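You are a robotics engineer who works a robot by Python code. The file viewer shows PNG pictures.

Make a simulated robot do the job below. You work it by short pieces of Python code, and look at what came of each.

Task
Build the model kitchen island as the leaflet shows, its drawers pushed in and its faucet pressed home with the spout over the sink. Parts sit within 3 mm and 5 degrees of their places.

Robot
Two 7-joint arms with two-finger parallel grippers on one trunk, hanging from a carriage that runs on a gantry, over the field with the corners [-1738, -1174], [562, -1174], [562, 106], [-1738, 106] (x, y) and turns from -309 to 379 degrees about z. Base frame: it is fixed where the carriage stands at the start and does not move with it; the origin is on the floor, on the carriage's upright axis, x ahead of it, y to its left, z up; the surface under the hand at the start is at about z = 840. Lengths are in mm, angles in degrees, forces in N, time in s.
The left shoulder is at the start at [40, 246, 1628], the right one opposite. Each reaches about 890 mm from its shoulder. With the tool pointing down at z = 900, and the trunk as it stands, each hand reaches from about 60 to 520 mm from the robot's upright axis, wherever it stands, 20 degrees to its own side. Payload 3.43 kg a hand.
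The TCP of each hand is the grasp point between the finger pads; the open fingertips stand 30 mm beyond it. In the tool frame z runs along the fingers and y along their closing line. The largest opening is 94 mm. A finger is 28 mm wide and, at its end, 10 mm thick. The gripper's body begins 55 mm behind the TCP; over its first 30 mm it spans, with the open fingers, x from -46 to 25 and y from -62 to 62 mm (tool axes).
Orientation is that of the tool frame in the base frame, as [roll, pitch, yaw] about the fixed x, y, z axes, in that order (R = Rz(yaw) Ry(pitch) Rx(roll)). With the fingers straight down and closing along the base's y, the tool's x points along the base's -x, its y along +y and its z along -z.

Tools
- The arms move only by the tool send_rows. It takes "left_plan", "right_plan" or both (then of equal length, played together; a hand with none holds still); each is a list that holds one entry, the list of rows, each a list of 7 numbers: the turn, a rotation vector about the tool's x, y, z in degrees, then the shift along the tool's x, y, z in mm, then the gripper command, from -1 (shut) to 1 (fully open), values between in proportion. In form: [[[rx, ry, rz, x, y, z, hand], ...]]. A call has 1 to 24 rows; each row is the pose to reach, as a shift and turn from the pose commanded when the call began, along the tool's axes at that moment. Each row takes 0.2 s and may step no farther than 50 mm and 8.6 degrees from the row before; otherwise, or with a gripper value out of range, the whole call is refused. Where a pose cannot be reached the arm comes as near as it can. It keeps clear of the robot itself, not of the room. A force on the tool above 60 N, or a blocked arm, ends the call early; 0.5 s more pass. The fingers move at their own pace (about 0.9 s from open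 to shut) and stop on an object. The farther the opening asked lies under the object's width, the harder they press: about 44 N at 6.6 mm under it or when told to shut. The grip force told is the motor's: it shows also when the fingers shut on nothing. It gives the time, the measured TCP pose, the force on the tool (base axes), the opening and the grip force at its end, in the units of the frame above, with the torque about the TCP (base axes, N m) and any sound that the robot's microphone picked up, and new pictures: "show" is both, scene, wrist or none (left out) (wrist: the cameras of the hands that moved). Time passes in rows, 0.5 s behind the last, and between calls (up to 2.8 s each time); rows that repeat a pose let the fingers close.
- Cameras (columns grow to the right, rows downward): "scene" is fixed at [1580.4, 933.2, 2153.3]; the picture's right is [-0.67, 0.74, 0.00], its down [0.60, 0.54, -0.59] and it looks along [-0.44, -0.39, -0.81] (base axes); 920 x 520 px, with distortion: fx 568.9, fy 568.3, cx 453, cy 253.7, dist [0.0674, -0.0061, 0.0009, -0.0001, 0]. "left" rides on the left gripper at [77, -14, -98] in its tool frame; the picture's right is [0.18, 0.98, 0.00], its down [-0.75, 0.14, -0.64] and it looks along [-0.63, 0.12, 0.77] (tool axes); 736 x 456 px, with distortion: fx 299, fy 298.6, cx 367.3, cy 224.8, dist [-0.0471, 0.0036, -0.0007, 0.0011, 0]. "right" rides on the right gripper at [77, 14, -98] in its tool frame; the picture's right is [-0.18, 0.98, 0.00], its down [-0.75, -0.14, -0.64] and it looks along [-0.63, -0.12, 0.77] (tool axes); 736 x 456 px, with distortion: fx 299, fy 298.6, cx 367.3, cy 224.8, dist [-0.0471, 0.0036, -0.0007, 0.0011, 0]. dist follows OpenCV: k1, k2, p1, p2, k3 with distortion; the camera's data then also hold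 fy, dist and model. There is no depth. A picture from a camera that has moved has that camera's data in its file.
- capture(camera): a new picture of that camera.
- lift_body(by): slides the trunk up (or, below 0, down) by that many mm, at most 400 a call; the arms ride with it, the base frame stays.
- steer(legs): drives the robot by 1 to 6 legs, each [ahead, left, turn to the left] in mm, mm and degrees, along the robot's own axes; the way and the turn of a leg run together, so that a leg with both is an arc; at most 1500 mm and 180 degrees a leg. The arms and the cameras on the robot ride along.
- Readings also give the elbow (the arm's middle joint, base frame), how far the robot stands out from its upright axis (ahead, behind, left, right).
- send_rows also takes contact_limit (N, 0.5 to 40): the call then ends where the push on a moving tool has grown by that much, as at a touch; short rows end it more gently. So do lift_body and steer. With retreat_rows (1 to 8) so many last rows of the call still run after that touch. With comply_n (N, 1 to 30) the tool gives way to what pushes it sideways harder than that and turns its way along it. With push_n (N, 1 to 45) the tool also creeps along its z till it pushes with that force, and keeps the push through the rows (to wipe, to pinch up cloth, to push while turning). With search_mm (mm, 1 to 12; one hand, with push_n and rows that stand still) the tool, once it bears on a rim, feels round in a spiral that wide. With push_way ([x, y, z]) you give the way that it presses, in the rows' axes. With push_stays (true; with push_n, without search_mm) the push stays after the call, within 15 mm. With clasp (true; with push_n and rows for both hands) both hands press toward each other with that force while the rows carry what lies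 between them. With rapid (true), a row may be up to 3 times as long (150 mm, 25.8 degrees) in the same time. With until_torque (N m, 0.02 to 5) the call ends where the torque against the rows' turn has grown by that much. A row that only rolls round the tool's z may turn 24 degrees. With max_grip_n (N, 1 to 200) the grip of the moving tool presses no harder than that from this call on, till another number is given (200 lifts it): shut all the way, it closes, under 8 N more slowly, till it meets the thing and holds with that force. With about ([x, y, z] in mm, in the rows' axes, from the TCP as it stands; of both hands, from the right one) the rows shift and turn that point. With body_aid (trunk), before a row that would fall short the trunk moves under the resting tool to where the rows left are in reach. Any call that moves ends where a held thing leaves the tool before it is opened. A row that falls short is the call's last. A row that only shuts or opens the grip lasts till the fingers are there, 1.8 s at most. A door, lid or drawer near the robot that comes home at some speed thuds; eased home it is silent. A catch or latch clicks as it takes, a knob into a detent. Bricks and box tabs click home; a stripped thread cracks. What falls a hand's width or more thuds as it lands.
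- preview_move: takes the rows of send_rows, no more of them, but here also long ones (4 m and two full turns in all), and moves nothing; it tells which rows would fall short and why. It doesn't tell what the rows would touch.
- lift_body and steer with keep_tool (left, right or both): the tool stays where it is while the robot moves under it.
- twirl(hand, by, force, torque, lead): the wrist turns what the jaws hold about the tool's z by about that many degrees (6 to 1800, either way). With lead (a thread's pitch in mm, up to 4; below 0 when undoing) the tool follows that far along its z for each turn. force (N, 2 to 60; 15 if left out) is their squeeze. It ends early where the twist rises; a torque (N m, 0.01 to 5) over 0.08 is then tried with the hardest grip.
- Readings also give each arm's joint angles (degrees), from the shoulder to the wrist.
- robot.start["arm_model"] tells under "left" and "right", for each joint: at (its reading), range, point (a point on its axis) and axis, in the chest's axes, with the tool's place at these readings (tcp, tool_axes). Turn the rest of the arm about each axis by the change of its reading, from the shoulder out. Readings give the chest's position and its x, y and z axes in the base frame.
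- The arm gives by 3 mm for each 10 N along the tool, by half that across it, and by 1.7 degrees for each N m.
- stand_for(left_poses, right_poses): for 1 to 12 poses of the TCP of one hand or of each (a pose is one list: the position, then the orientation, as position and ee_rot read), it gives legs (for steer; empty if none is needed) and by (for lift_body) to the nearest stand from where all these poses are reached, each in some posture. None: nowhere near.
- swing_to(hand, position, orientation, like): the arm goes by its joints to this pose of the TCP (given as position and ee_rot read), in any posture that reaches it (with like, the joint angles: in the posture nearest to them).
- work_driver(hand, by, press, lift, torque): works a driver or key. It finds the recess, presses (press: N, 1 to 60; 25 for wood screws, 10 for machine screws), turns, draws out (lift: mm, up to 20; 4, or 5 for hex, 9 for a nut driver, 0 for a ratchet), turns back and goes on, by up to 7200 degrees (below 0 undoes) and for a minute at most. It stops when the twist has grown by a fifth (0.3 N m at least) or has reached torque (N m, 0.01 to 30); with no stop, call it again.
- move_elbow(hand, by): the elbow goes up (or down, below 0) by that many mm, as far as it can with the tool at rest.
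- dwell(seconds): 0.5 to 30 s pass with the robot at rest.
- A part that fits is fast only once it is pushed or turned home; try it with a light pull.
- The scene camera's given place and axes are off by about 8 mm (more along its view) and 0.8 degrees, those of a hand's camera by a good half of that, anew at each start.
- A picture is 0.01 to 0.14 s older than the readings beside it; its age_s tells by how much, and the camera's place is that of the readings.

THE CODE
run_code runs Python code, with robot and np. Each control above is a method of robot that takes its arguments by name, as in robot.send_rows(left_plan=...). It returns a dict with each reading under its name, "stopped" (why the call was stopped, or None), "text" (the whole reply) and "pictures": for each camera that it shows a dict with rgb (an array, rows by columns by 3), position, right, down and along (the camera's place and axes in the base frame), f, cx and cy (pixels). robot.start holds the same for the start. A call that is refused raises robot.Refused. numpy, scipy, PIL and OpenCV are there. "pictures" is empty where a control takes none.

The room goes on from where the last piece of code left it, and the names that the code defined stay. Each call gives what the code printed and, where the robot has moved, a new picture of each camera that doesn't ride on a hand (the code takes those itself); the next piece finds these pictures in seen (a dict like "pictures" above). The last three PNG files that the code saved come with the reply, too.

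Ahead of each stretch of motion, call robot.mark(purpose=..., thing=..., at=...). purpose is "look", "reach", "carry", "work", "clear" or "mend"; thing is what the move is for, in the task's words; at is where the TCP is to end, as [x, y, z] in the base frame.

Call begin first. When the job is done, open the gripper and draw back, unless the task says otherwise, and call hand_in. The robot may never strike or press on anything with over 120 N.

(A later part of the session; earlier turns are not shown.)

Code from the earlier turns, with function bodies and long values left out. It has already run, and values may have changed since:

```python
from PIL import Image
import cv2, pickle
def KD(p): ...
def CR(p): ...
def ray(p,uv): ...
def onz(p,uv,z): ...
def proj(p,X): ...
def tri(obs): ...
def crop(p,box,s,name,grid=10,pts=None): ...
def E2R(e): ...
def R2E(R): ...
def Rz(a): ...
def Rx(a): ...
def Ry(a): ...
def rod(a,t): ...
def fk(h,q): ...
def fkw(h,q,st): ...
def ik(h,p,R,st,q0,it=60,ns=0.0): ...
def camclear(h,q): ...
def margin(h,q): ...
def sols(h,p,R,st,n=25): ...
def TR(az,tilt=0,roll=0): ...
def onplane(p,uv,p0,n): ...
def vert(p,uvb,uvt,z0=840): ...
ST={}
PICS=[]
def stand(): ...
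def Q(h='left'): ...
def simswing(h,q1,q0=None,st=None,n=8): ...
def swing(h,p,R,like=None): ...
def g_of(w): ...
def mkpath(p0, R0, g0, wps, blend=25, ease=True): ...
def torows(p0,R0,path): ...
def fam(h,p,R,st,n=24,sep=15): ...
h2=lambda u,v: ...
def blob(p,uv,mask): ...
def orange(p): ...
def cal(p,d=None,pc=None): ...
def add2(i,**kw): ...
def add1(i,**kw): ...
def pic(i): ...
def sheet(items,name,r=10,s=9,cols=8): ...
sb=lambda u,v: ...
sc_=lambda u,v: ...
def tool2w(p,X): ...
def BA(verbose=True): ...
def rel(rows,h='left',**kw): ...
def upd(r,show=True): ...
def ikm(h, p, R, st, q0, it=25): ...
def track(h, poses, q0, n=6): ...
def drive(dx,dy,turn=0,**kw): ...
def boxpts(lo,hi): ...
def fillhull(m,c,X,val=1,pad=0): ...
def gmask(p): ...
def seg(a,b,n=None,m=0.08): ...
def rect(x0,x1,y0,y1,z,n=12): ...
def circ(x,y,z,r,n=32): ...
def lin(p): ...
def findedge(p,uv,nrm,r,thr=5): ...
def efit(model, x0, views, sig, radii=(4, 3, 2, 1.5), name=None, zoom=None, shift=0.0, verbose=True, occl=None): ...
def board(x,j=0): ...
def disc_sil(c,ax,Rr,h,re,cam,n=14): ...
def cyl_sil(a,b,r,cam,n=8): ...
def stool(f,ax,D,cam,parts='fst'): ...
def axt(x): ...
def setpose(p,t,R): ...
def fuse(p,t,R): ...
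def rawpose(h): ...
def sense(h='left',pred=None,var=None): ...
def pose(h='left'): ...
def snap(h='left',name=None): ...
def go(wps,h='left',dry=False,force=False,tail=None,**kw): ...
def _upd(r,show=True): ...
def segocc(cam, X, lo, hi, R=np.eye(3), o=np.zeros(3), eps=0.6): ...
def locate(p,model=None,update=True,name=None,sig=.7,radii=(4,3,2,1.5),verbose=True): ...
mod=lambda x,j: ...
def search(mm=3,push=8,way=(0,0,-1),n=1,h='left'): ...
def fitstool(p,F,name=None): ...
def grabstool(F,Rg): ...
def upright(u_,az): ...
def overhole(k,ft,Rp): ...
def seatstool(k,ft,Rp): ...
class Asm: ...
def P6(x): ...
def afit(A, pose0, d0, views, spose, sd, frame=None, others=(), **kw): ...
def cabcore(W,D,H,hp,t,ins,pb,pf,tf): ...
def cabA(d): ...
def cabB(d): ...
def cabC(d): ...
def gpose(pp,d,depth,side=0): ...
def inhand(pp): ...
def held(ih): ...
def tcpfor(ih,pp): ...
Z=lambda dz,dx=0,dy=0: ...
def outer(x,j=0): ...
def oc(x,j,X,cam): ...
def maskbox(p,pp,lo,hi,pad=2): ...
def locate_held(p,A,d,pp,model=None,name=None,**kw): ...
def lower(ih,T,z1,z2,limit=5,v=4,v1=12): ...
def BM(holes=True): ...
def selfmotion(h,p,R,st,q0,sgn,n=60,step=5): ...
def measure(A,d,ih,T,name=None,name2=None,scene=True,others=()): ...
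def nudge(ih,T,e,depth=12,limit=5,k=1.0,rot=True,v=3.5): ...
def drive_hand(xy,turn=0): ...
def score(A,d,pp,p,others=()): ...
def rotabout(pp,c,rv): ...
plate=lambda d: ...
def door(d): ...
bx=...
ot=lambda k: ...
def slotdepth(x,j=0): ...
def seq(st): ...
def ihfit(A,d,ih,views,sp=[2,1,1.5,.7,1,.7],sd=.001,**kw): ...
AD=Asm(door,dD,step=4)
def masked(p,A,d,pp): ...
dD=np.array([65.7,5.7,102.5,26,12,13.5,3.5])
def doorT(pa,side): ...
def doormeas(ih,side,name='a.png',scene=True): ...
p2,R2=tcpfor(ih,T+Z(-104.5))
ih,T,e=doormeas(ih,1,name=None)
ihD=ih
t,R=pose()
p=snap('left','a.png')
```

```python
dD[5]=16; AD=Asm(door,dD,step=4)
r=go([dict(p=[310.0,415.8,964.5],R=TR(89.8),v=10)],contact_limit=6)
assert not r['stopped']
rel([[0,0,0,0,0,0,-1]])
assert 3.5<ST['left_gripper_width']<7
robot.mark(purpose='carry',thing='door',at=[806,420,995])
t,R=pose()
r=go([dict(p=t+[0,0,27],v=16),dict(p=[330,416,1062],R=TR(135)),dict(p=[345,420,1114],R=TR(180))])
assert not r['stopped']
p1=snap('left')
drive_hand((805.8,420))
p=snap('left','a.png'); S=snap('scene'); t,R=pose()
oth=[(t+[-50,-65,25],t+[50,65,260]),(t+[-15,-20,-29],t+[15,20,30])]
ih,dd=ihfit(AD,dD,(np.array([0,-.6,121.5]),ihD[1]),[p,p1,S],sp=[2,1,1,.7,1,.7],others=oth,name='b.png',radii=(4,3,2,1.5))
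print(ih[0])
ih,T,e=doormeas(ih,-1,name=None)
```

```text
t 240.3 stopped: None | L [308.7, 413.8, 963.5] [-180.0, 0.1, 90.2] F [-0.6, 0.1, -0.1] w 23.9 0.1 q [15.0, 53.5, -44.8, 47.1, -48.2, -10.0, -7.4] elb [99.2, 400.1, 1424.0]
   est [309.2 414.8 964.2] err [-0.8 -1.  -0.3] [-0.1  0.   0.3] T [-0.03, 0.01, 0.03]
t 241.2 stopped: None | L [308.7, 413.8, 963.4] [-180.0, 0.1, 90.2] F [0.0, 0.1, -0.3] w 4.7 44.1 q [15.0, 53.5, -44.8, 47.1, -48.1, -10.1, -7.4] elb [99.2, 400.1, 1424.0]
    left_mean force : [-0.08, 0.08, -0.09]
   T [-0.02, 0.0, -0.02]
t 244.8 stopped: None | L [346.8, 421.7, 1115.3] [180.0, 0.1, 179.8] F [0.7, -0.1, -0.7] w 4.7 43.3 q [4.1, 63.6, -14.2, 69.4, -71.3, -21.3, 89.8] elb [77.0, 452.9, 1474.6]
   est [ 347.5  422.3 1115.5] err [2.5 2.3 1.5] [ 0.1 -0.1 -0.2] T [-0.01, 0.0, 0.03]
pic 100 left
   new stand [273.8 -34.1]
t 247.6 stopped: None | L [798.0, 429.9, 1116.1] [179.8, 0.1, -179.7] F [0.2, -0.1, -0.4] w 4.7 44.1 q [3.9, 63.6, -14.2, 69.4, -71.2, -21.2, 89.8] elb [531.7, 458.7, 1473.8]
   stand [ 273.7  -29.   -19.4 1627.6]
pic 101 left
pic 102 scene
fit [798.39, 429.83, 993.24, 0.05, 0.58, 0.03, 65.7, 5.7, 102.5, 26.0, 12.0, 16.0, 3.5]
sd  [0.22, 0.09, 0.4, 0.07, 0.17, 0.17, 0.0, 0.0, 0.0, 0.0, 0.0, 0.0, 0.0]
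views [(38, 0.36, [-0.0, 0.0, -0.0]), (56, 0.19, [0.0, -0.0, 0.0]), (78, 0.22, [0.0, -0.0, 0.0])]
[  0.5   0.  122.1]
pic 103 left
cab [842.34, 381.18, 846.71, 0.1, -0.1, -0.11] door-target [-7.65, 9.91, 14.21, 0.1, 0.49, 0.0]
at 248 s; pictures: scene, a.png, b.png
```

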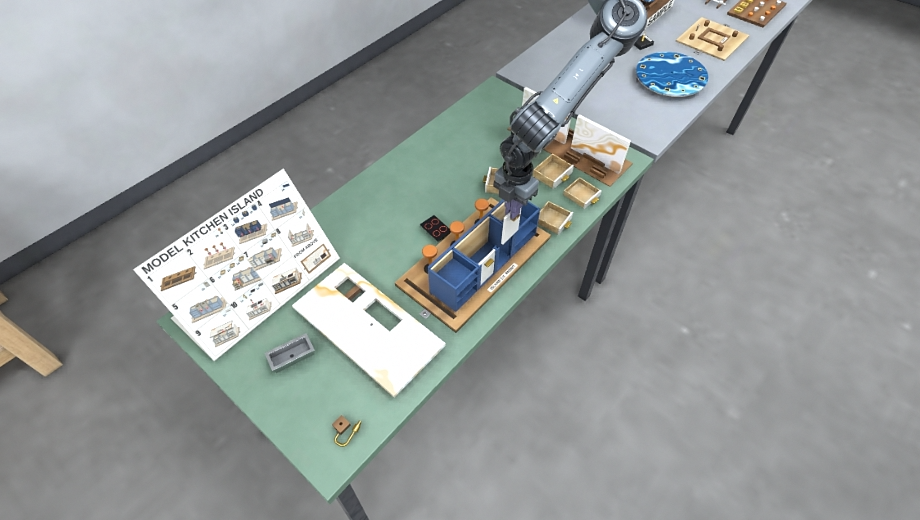

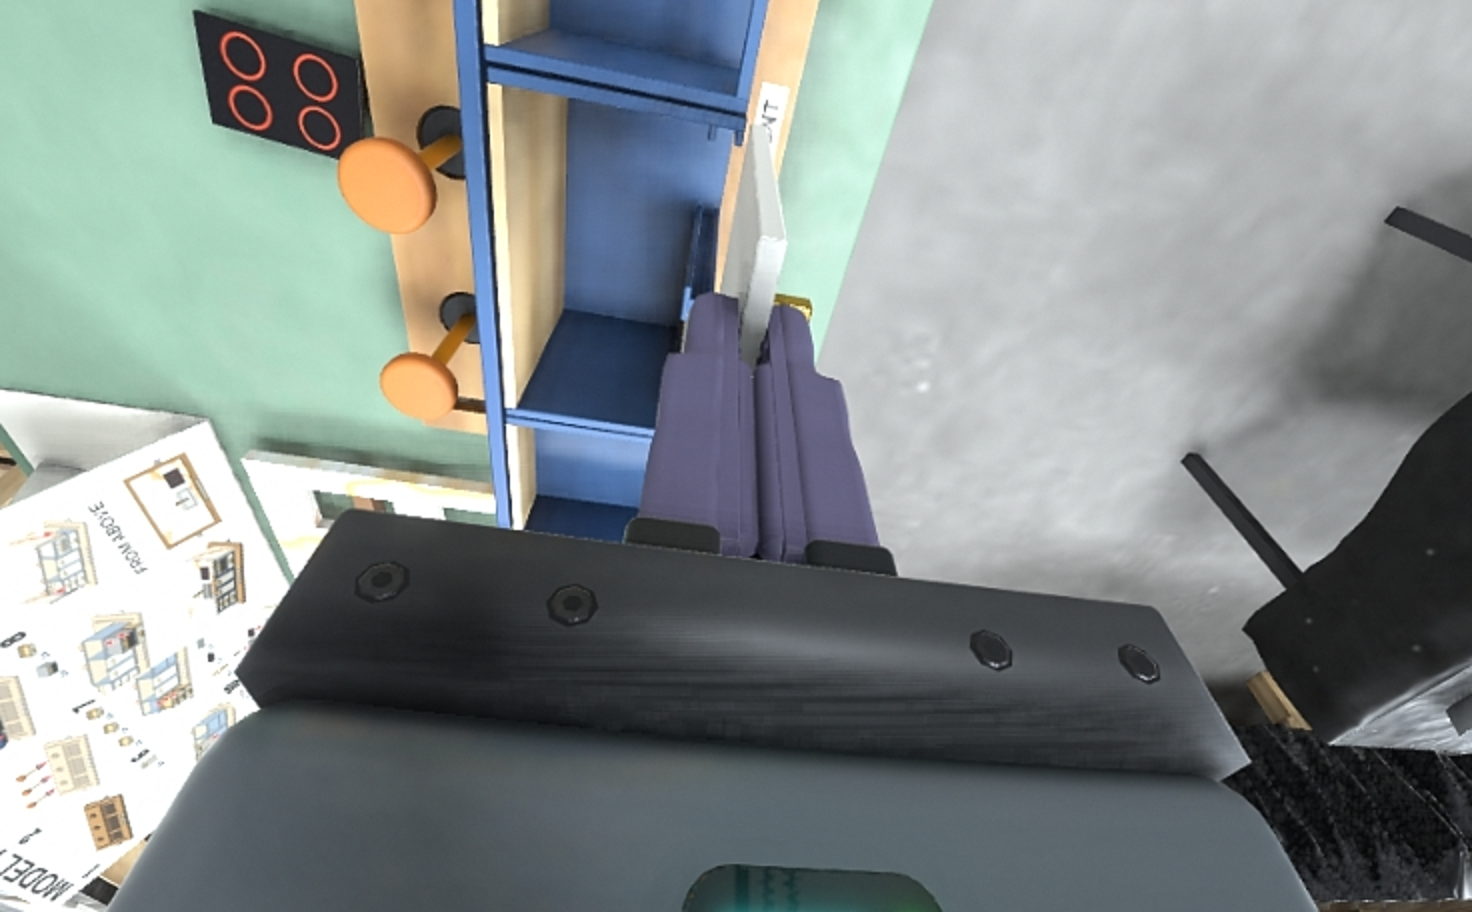

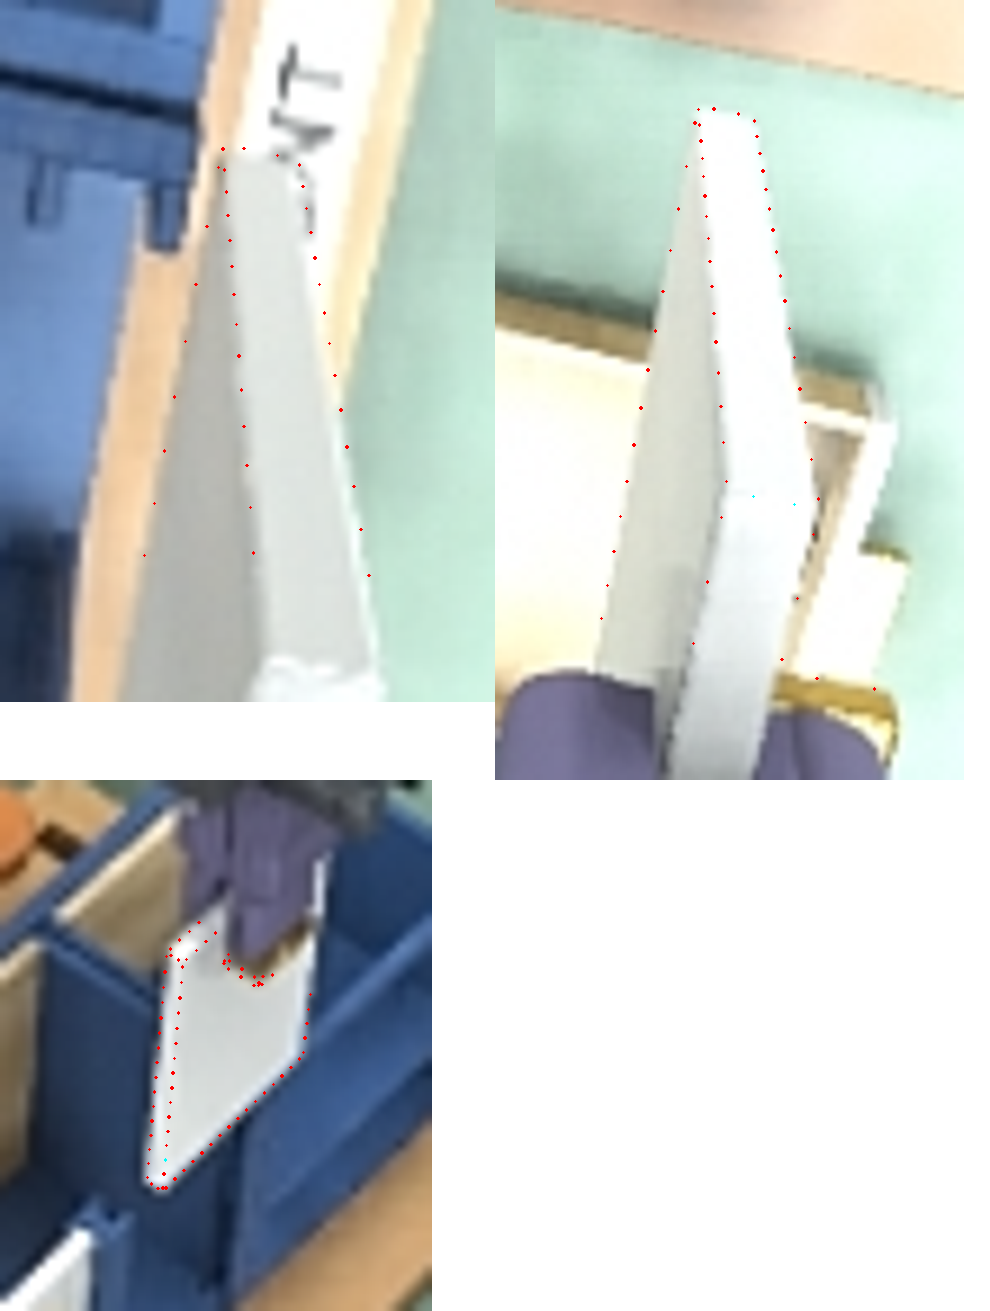

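```python
p1,R1=tcpfor(ih,T+Z(7)); p2,R2=tcpfor(ih,T+Z(2.5))
r=go([dict(p=p1,R=R1,v=7),dict(p=p2,v=4)],contact_limit=4)
ih,T,e=doormeas(ih,-1)
```

```text
t 248.9 stopped: None | L [806.0, 419.8, 1103.9] [-180.0, 0.7, -179.7] F [0.3, 0.6, -0.4] w 4.7 43.8 q [5.8, 61.7, -15.6, 67.9, -69.9, -22.7, 88.7] elb [532.5, 452.3, 1464.0]
   est [ 805.7  419.7 1103.5] err [ 0.4 -0.2 -0.1] [ 0.  -0.1  0. ] T [0.01, 0.03, -0.02]
pic 104 left
cab [842.67, 380.31, 845.48, -0.05, -0.07, -0.01] door-target [0.82, 0.39, 3.71, -0.06, -0.37, -0.06]
at 249 s; pictures: scene, a.png
```

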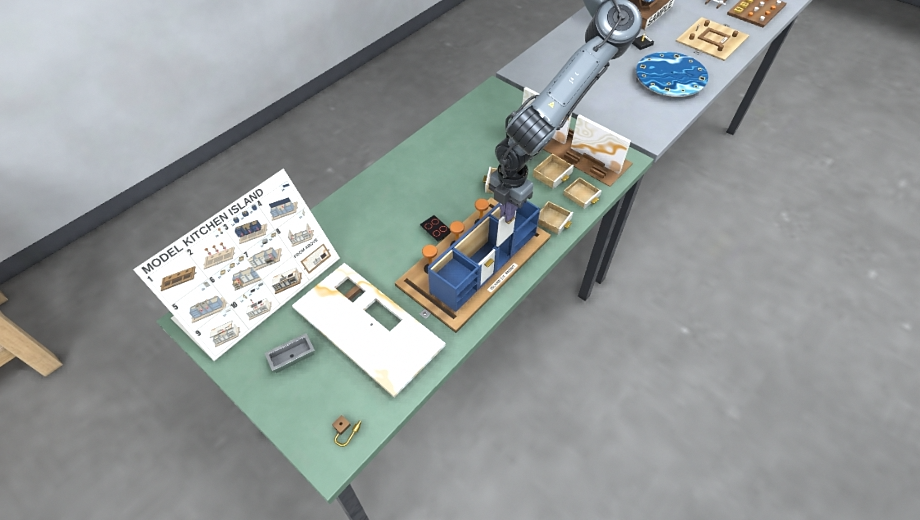

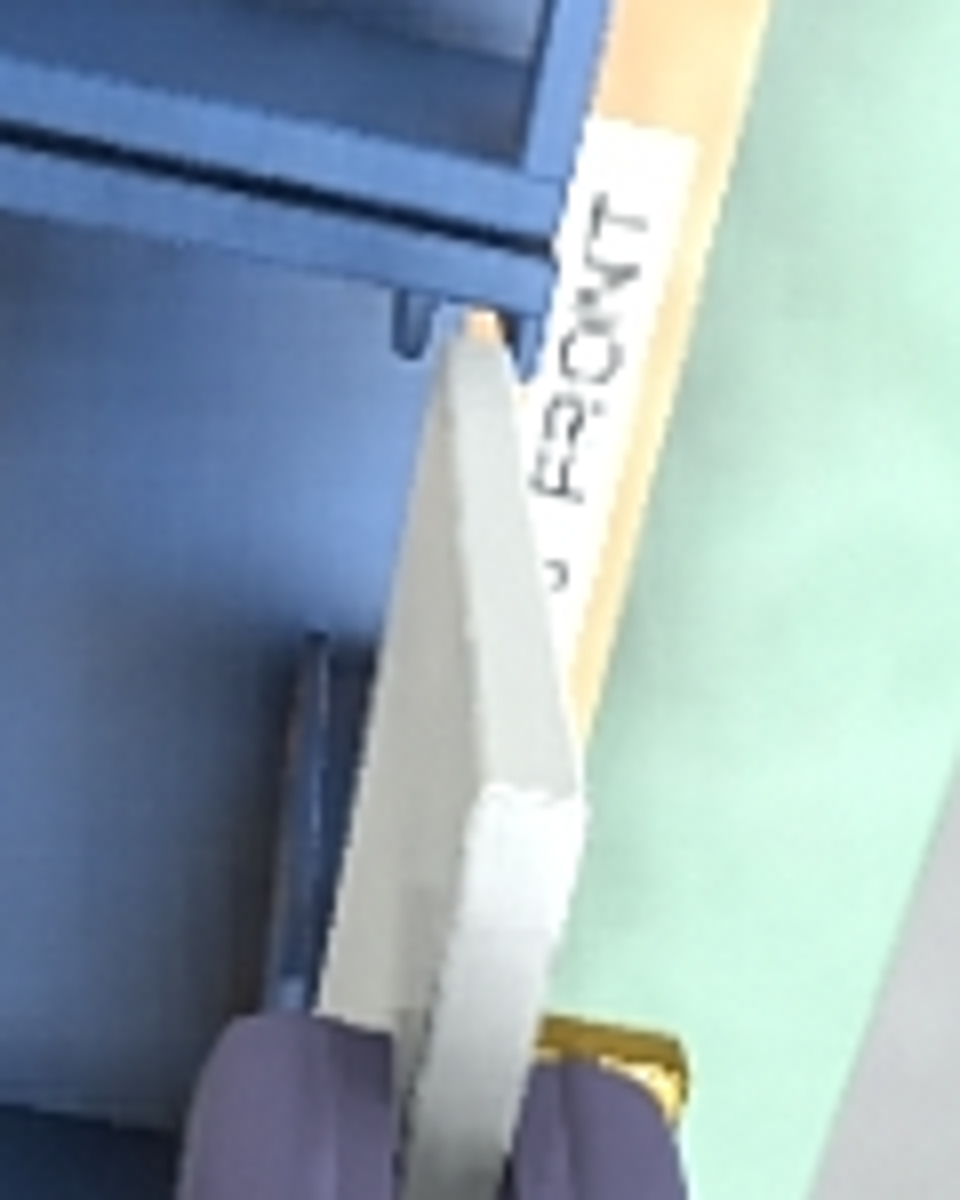

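```python
r,e=nudge(ih,T,[1.0,0.3],depth=12,limit=4,v=3,rot=False)
ih,T,e=doormeas(ih,-1)
if not r['stopped'] and e[2]<-8:
    p2,R2=tcpfor(ih,T+Z(-104.5))
    r=go([dict(p=p2,R=R2,v=5)],contact_limit=6)
    ih,T,e=doormeas(ih,-1,name=None); Image.fromarray(PICS[-1]['rgb']).resize((1472,912),Image.BICUBIC).save('b.png')
```

```text
t 250.9 stopped: None | L [804.9, 419.4, 1089.8] [-180.0, 0.7, -179.7] F [-0.3, 0.5, -0.5] w 4.7 44.2 q [6.5, 60.2, -16.7, 65.7, -68.1, -23.1, 86.8] elb [534.8, 443.8, 1459.1]
   est [ 804.7  419.3 1088.6] err [-0.  -0.1  0.8] [-0. -0. -0.] T [0.03, -0.02, 0.02]
   held-target [-0.08, -0.02, -11.16, -0.07, -0.42, -0.06]
pic 105 left
cab [842.6, 380.62, 845.18, -0.05, -0.1, 0.07] door-target [0.48, -0.34, -10.83, -0.11, -0.63, -0.22]
t 255.4 stopped: None | L [806.5, 420.1, 994.6] [180.0, 0.0, -179.8] F [-0.5, -0.9, 4.0] w 4.7 43.9 q [17.4, 48.5, -25.6, 40.0, -56.8, -22.2, 68.8] elb [567.7, 389.0, 1413.3]
   est [807.  419.6 994.9] err [ 1.5  0.3 -0.1] [-0.1  0.2 -0.4] T [-0.11, 0.07, -0.04]
pic 106 left
cab [843.17, 380.57, 846.12, -0.0, -0.09, 0.15] door-target [0.66, 0.26, -105.53, -0.1, 0.16, -0.44]
at 255 s; pictures: scene, a.png, b.png
```

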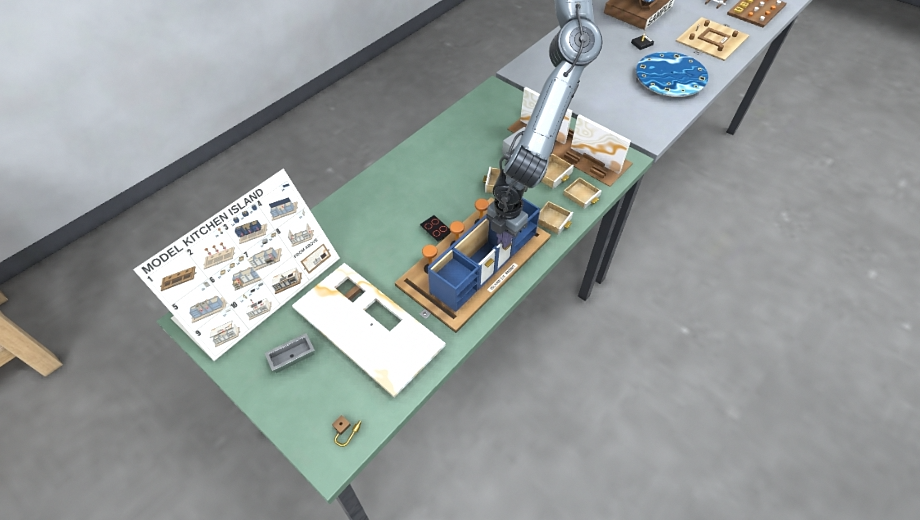

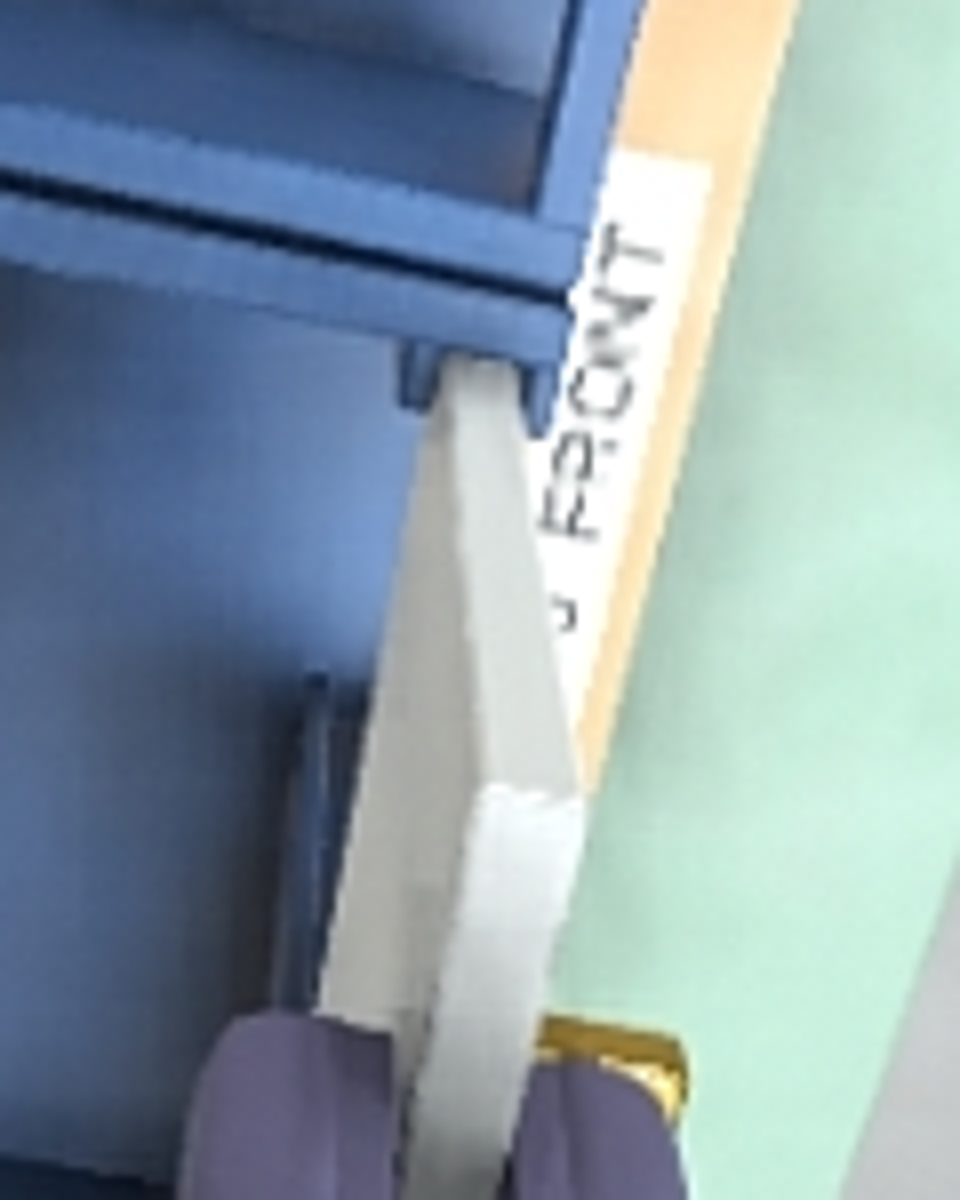

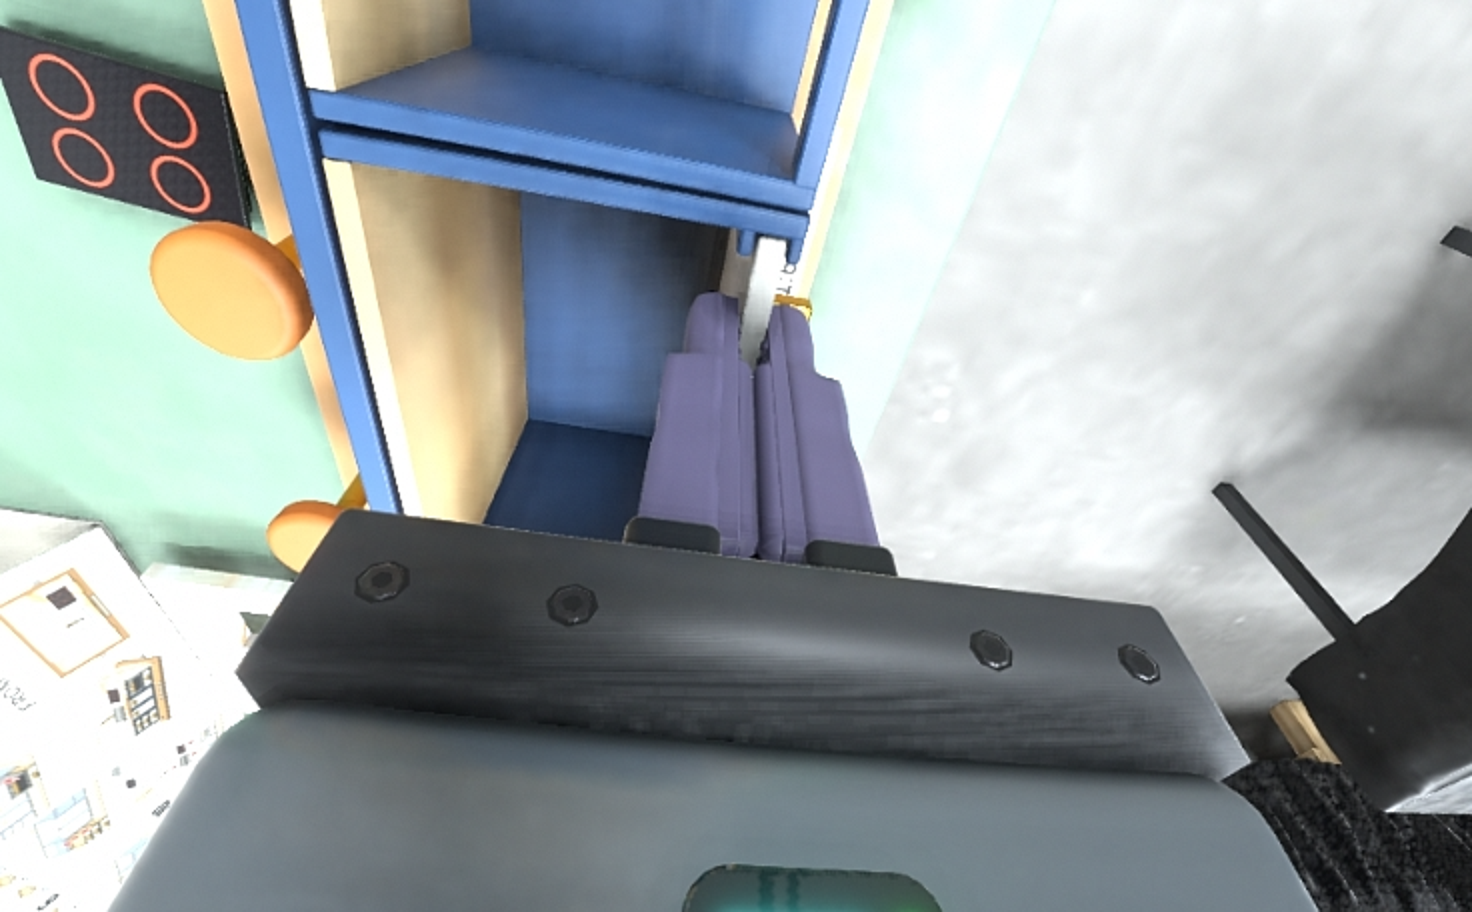

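```python
robot.mark(purpose='clear',thing='door',at=[806,420,1030])
t,R=pose()
r=go([dict(p=t,g=g_of(18),n=1.6),dict(p=t+[0,0,36],g=g_of(30),v=16)])
p=snap('left'); S=snap('scene')
Image.fromarray(PICS[100]['rgb']).resize((1472,912),Image.BICUBIC).save('a.png')
Image.fromarray(PICS[91]['rgb']).resize((1472,912),Image.BICUBIC).save('b.png')
crop(S,(470,115,620,245),9,'c.png')
```

```text
t 257.9 stopped: None | L [804.1, 418.3, 1032.8] [179.9, 0.0, -179.5] F [0.1, -0.7, 0.1] w 29.1 0.2 q [12.2, 53.4, -21.6, 52.0, -61.9, -23.8, 77.0] elb [549.0, 417.0, 1427.6]
   est [ 805.2  419.2 1032. ] err [-1.9 -0.5  1.1] [ 0.1 -0.1  0.4] T [0.02, 0.01, 0.01]
pic 107 left
pic 108 scene
at 258 s; pictures: scene, a.png, b.png, c.png
```

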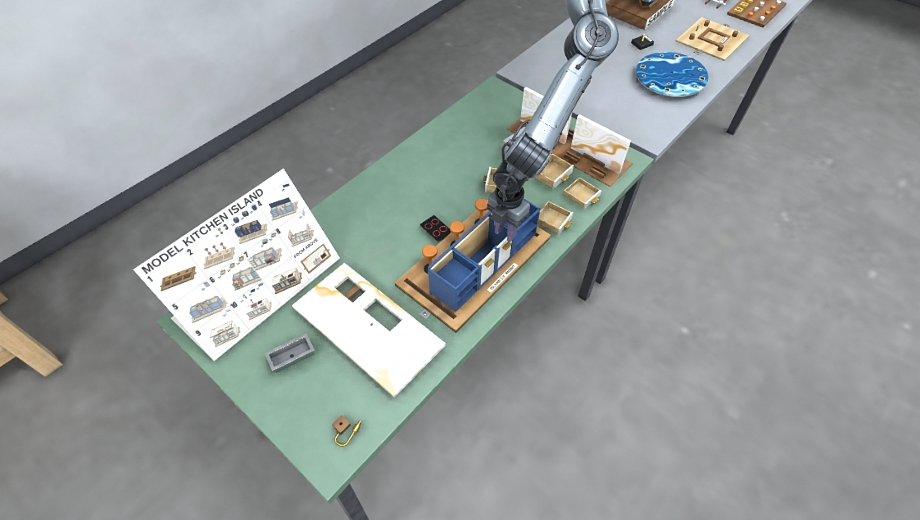

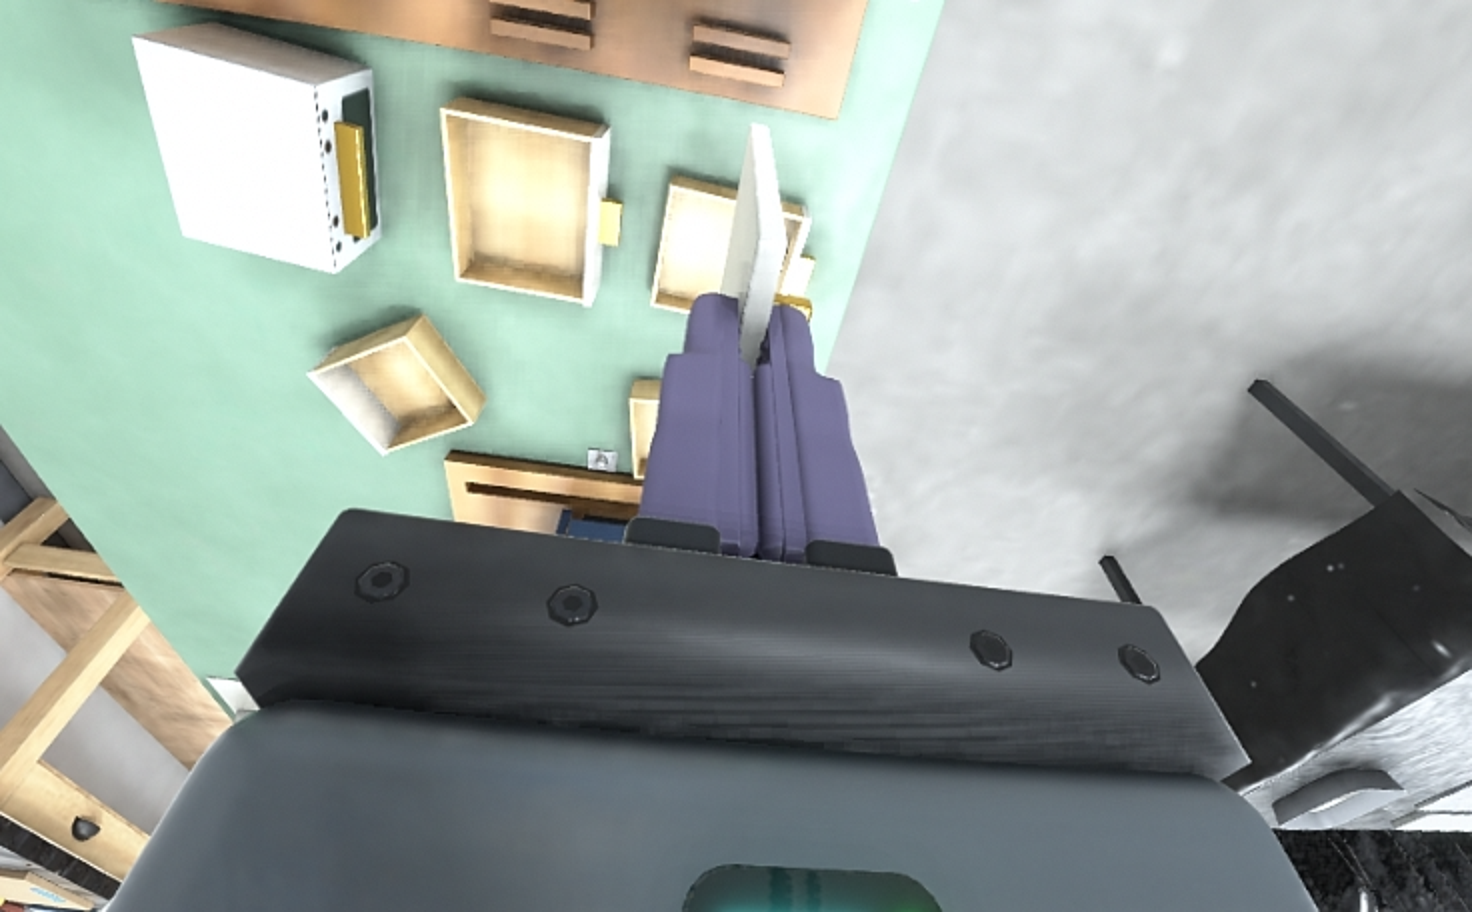

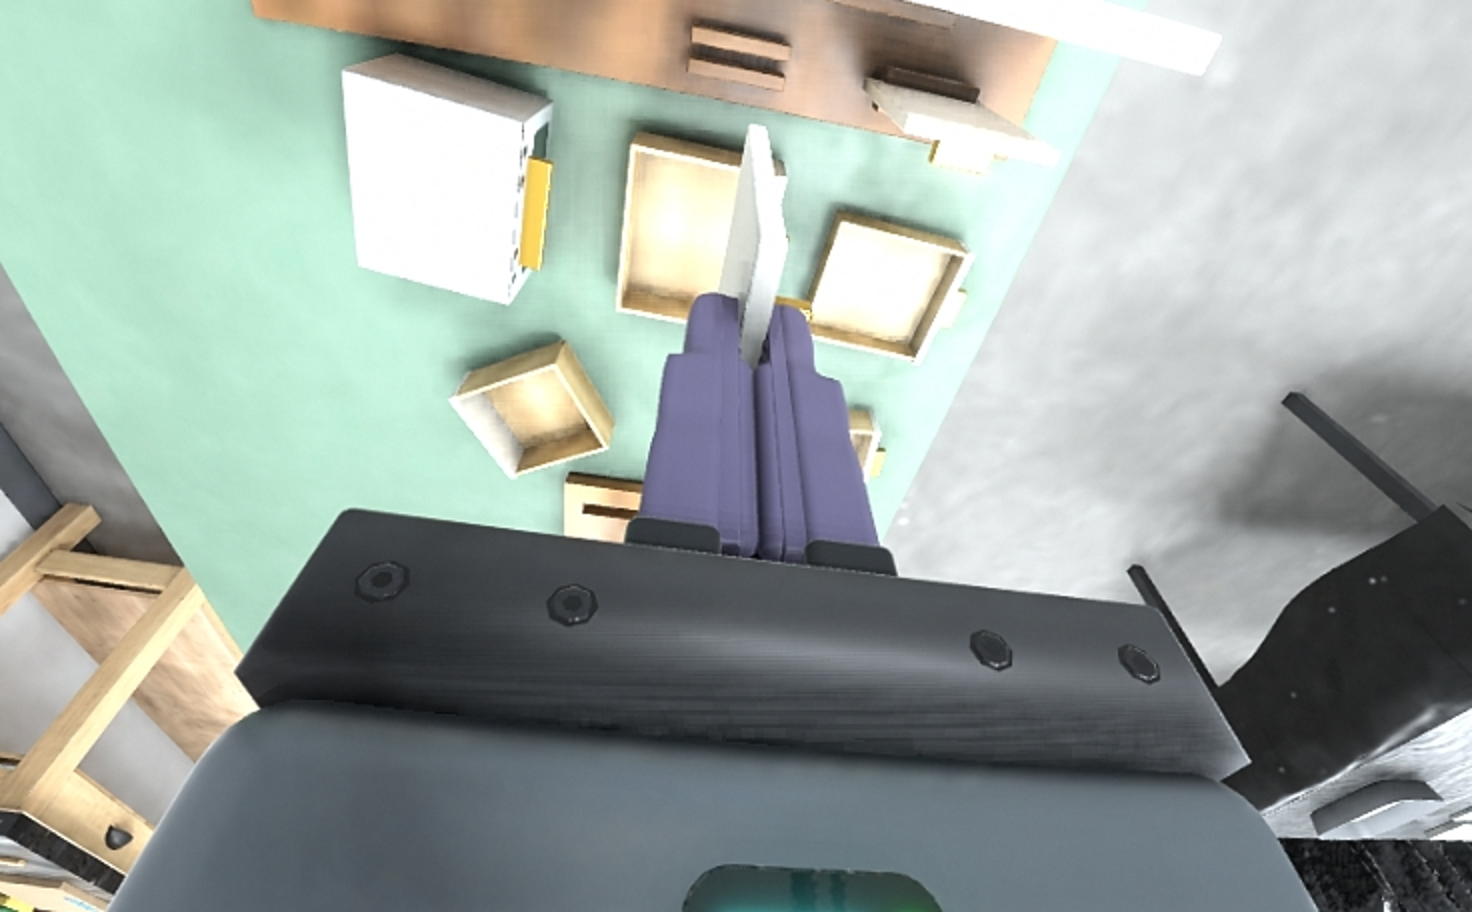

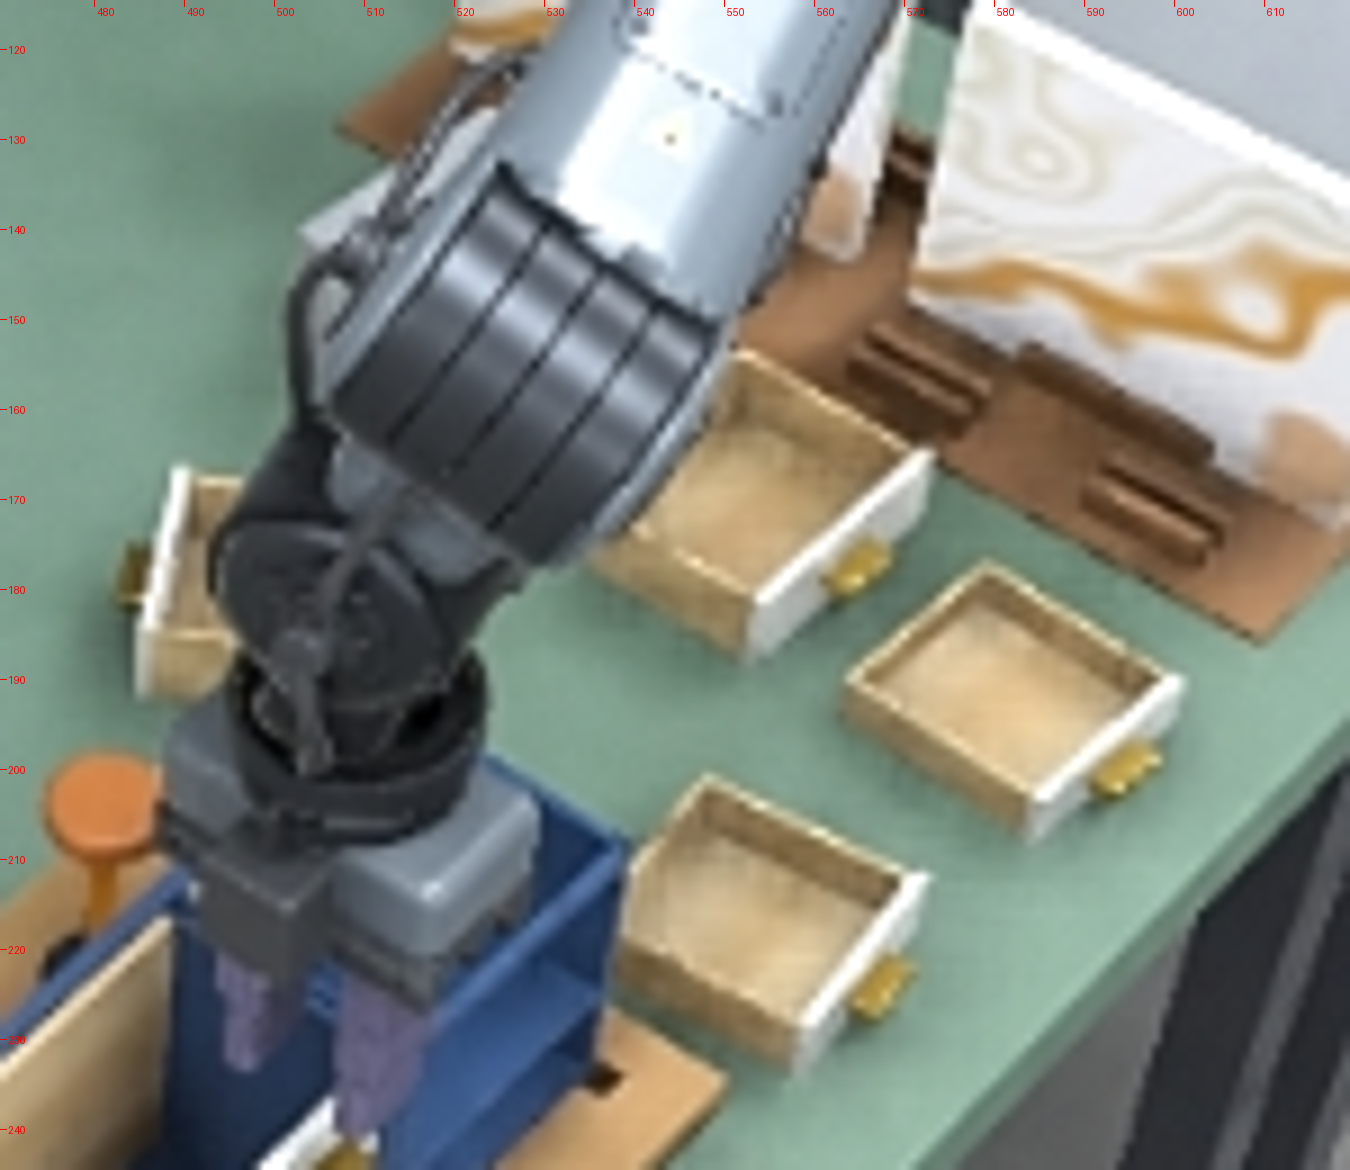

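```python
def drawer(d):
    W,D,H,t,tf,Wf,Tf,Hf,z0,hw,ho,hz,ht=d
    return [((-W/2,-D,z0),(-W/2+t,0,z0+H),1),((W/2-t,-D,z0),(W/2,0,z0+H),1),((-W/2+t,-D,z0),(W/2-t,-D+t,z0+H),1),((-W/2+t,-D+t,z0),(W/2-t,0,z0+tf),1),
            ((-Wf/2,0,0),(Wf/2,Tf,Hf),2),((-hw/2,Tf,hz-ht/2),(hw/2,Tf+ho,hz+ht/2),3)]
c=lambda i:cal(PICS[i])
def T2(*obs): 
    X,r=tri([(c(i),np.array(h2(u,v))) for i,u,v in obs]); print(X.round(1),[x.tolist() for x in r]); return X
print('small'); a=T2((99,887,307),(91,838,216),(100,672,184)); b=T2((99,1047,347),(100,651,305)); e_=T2((99,1178,158),(91,918,362)); f=T2((99,962,92),(91,972,253))
print('wide'); T2((89,1032,401),(100,455,280),(91,616,311)); T2((89,1153,224),(100,590,305),(99,1021,432)); T2((100,441,108),(91,630,142))
print('tall'); T2((89,1080,477),(100,406,336),(91,555,362)); T2((89,1245,439),(100,473,424),(91,606,447)); T2((89,1078,579),(100,308,374),(91,450,400)); T2((89,1221,549),(100,384,455),(91,514,477))
print('mid'); T2((99,1187,396),(100,630,397),(89,1355,183)); T2((99,1335,407),(100,634,477))
print('oven'); T2((100,134,38),(91,344,70)); T2((100,182,236),(91,358,265)); T2((100,335,273),(91,510,304)); T2((100,316,86),(91,526,122)); T2((100,372,69),(91,552,103))
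```

```text
small
[379.7 388.  853.6] [[-0.7, -1.0], [0.4, 2.1], [-1.1, -1.5]]
[456.1 384.6 858.1] [[1.3, 0.0], [-0.2, -0.8]]
[459.3 466.4 861.8] [[-1.6, -0.1], [0.1, 0.7]]
[379.  470.  859.8] [[3.3, 0.6], [0.4, -1.9]]
wide
[455.  264.7 867.8] [[0.9, 0.2], [0.2, -0.8], [-0.3, 0.2]]
[455.2 348.7 873.8] [[-0.0, 0.1], [-0.0, -0.3], [0.4, 0.0]]
[358.3 265.7 864.3] [[-0.0, -1.5], [-0.1, 1.5]]
tall
[499.9 227.7 869.3] [[-0.1, -0.4], [-0.4, -1.0], [0.1, 1.1]]
[568.7 264.3 867.8] [[-0.2, -0.4], [-0.3, -0.9], [0.1, 1.1]]
[541.1 155.8 872.4] [[0.1, -0.1], [-0.0, -0.5], [-0.1, 0.5]]
[605.1 196.9 875. ] [[0.4, -0.1], [0.0, -1.0], [-0.2, 0.8]]
mid
[527.1 377.  865.6] [[-0.1, -0.0], [-0.2, 0.0], [0.3, -0.4]]
[603.7 385.6 865.9] [[0.1, -0.0], [-0.0, -0.0]]
oven
[341.5 137.1 894.9] [[-0.3, -1.6], [0.1, 1.6]]
[437.9 125.7 896.2] [[-0.0, -1.1], [-0.1, 1.1]]
[446.1 209.1 897.9] [[0.1, -0.9], [-0.1, 0.9]]
[349.7 220.6 896.9] [[-0.1, -1.5], [-0.0, 1.4]]
[351.8 218.  836.1] [[-0.0, -0.8], [-0.0, 0.7]]
at 258 s; pictures: none, as the robot has not moved
```

```python
def doormask(i):
    q=dict(PICS[i]); m=np.zeros((456,736),np.uint8); cv2.fillPoly(m,[np.array([(370,58),(388,58),(398,120),(410,150),(408,165),(355,165),(358,140)])],1); q['mask']=m; return q
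V91,V100,V90=doormask(91),doormask(100),doormask(90)
SF=PICS[93]
dW=np.array([97.5,79,26,2.3,2.5,99.5,5.5,33,0,26,12,22,3.]); ADr=Asm(drawer,dW,step=7)
sdD=[1.5,2,2,.4,1,1.5,1,2,.01,1,1,3,1]
oo=[bx['s1'],bx['s2']]
pW,dW=afit(ADr,[406.5,343.5,841,0,0,0],dW,[PICS[89],V90,V100,V91,PICS[76],SF],[3,3,.3,.05,.05,2],sdD,others=oo+[bx['d1']],name='a.png',radii=(4,3,2,1.5),shift=.8,zoom=520)
d1_=np.array([77.5,79,17,2.3,2.5,79.5,5.5,21,0,26,12,14,3.])
p1_,d1_=afit(ADr,[419,464,841,0,0,-1.5],d1_,[PICS[99],V91,V100,SF],[3,3,.3,.05,.05,2],sdD,others=oo,name='b.png',radii=(4,3,2,1.5),shift=.8,zoom=620)
```

```text
fit [406.76, 344.5, 839.16, 0.19, 0.01, -1.39, 96.56, 78.41, 27.19, 0.18, 0.28, 99.54, 5.05, 31.82, -0.0, 26.0, 12.0, 22.0, 3.0]
sd  [0.22, 0.22, 0.4, 0.1, 0.05, 0.05, 0.18, 0.17, 0.16, 0.07, 0.21, 0.26, 0.07, 0.29, 0.01, 1.0, 1.0, 3.0, 1.0]
views [(151, 0.25, [0.2, 0.7, 0.0]), (164, 0.29, [-0.4, -0.0, 0.1]), (191, 0.43, [1.8, 0.1, -0.4]), (112, 0.2, [-0.0, -1.0, -0.1]), (164, 0.25, [-4.4, 1.8, 5.5]), (197, 0.18, [0.0, -0.3, 0.1])]
fit [421.07, 464.9, 840.86, -0.01, 0.0, -3.74, 77.21, 79.0, 16.98, 0.24, 0.41, 76.97, 5.36, 18.89, 0.0, 25.1, 11.54, 12.7, 0.25]
sd  [0.42, 0.21, 0.32, 0.05, 0.05, 0.09, 0.66, 2.0, 2.0, 0.44, 0.58, 0.55, 0.1, 0.41, 0.01, 0.37, 0.23, 0.62, 0.74]
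views [(78, 0.26, [-0.2, -0.1, -0.1]), (97, 0.19, [-0.9, 0.4, -0.0]), (30, 0.18, [0.9, 0.1, 0.1]), (76, 0.25, [0.3, -0.2, -0.1])]
at 258 s; pictures: a.png, b.png
```

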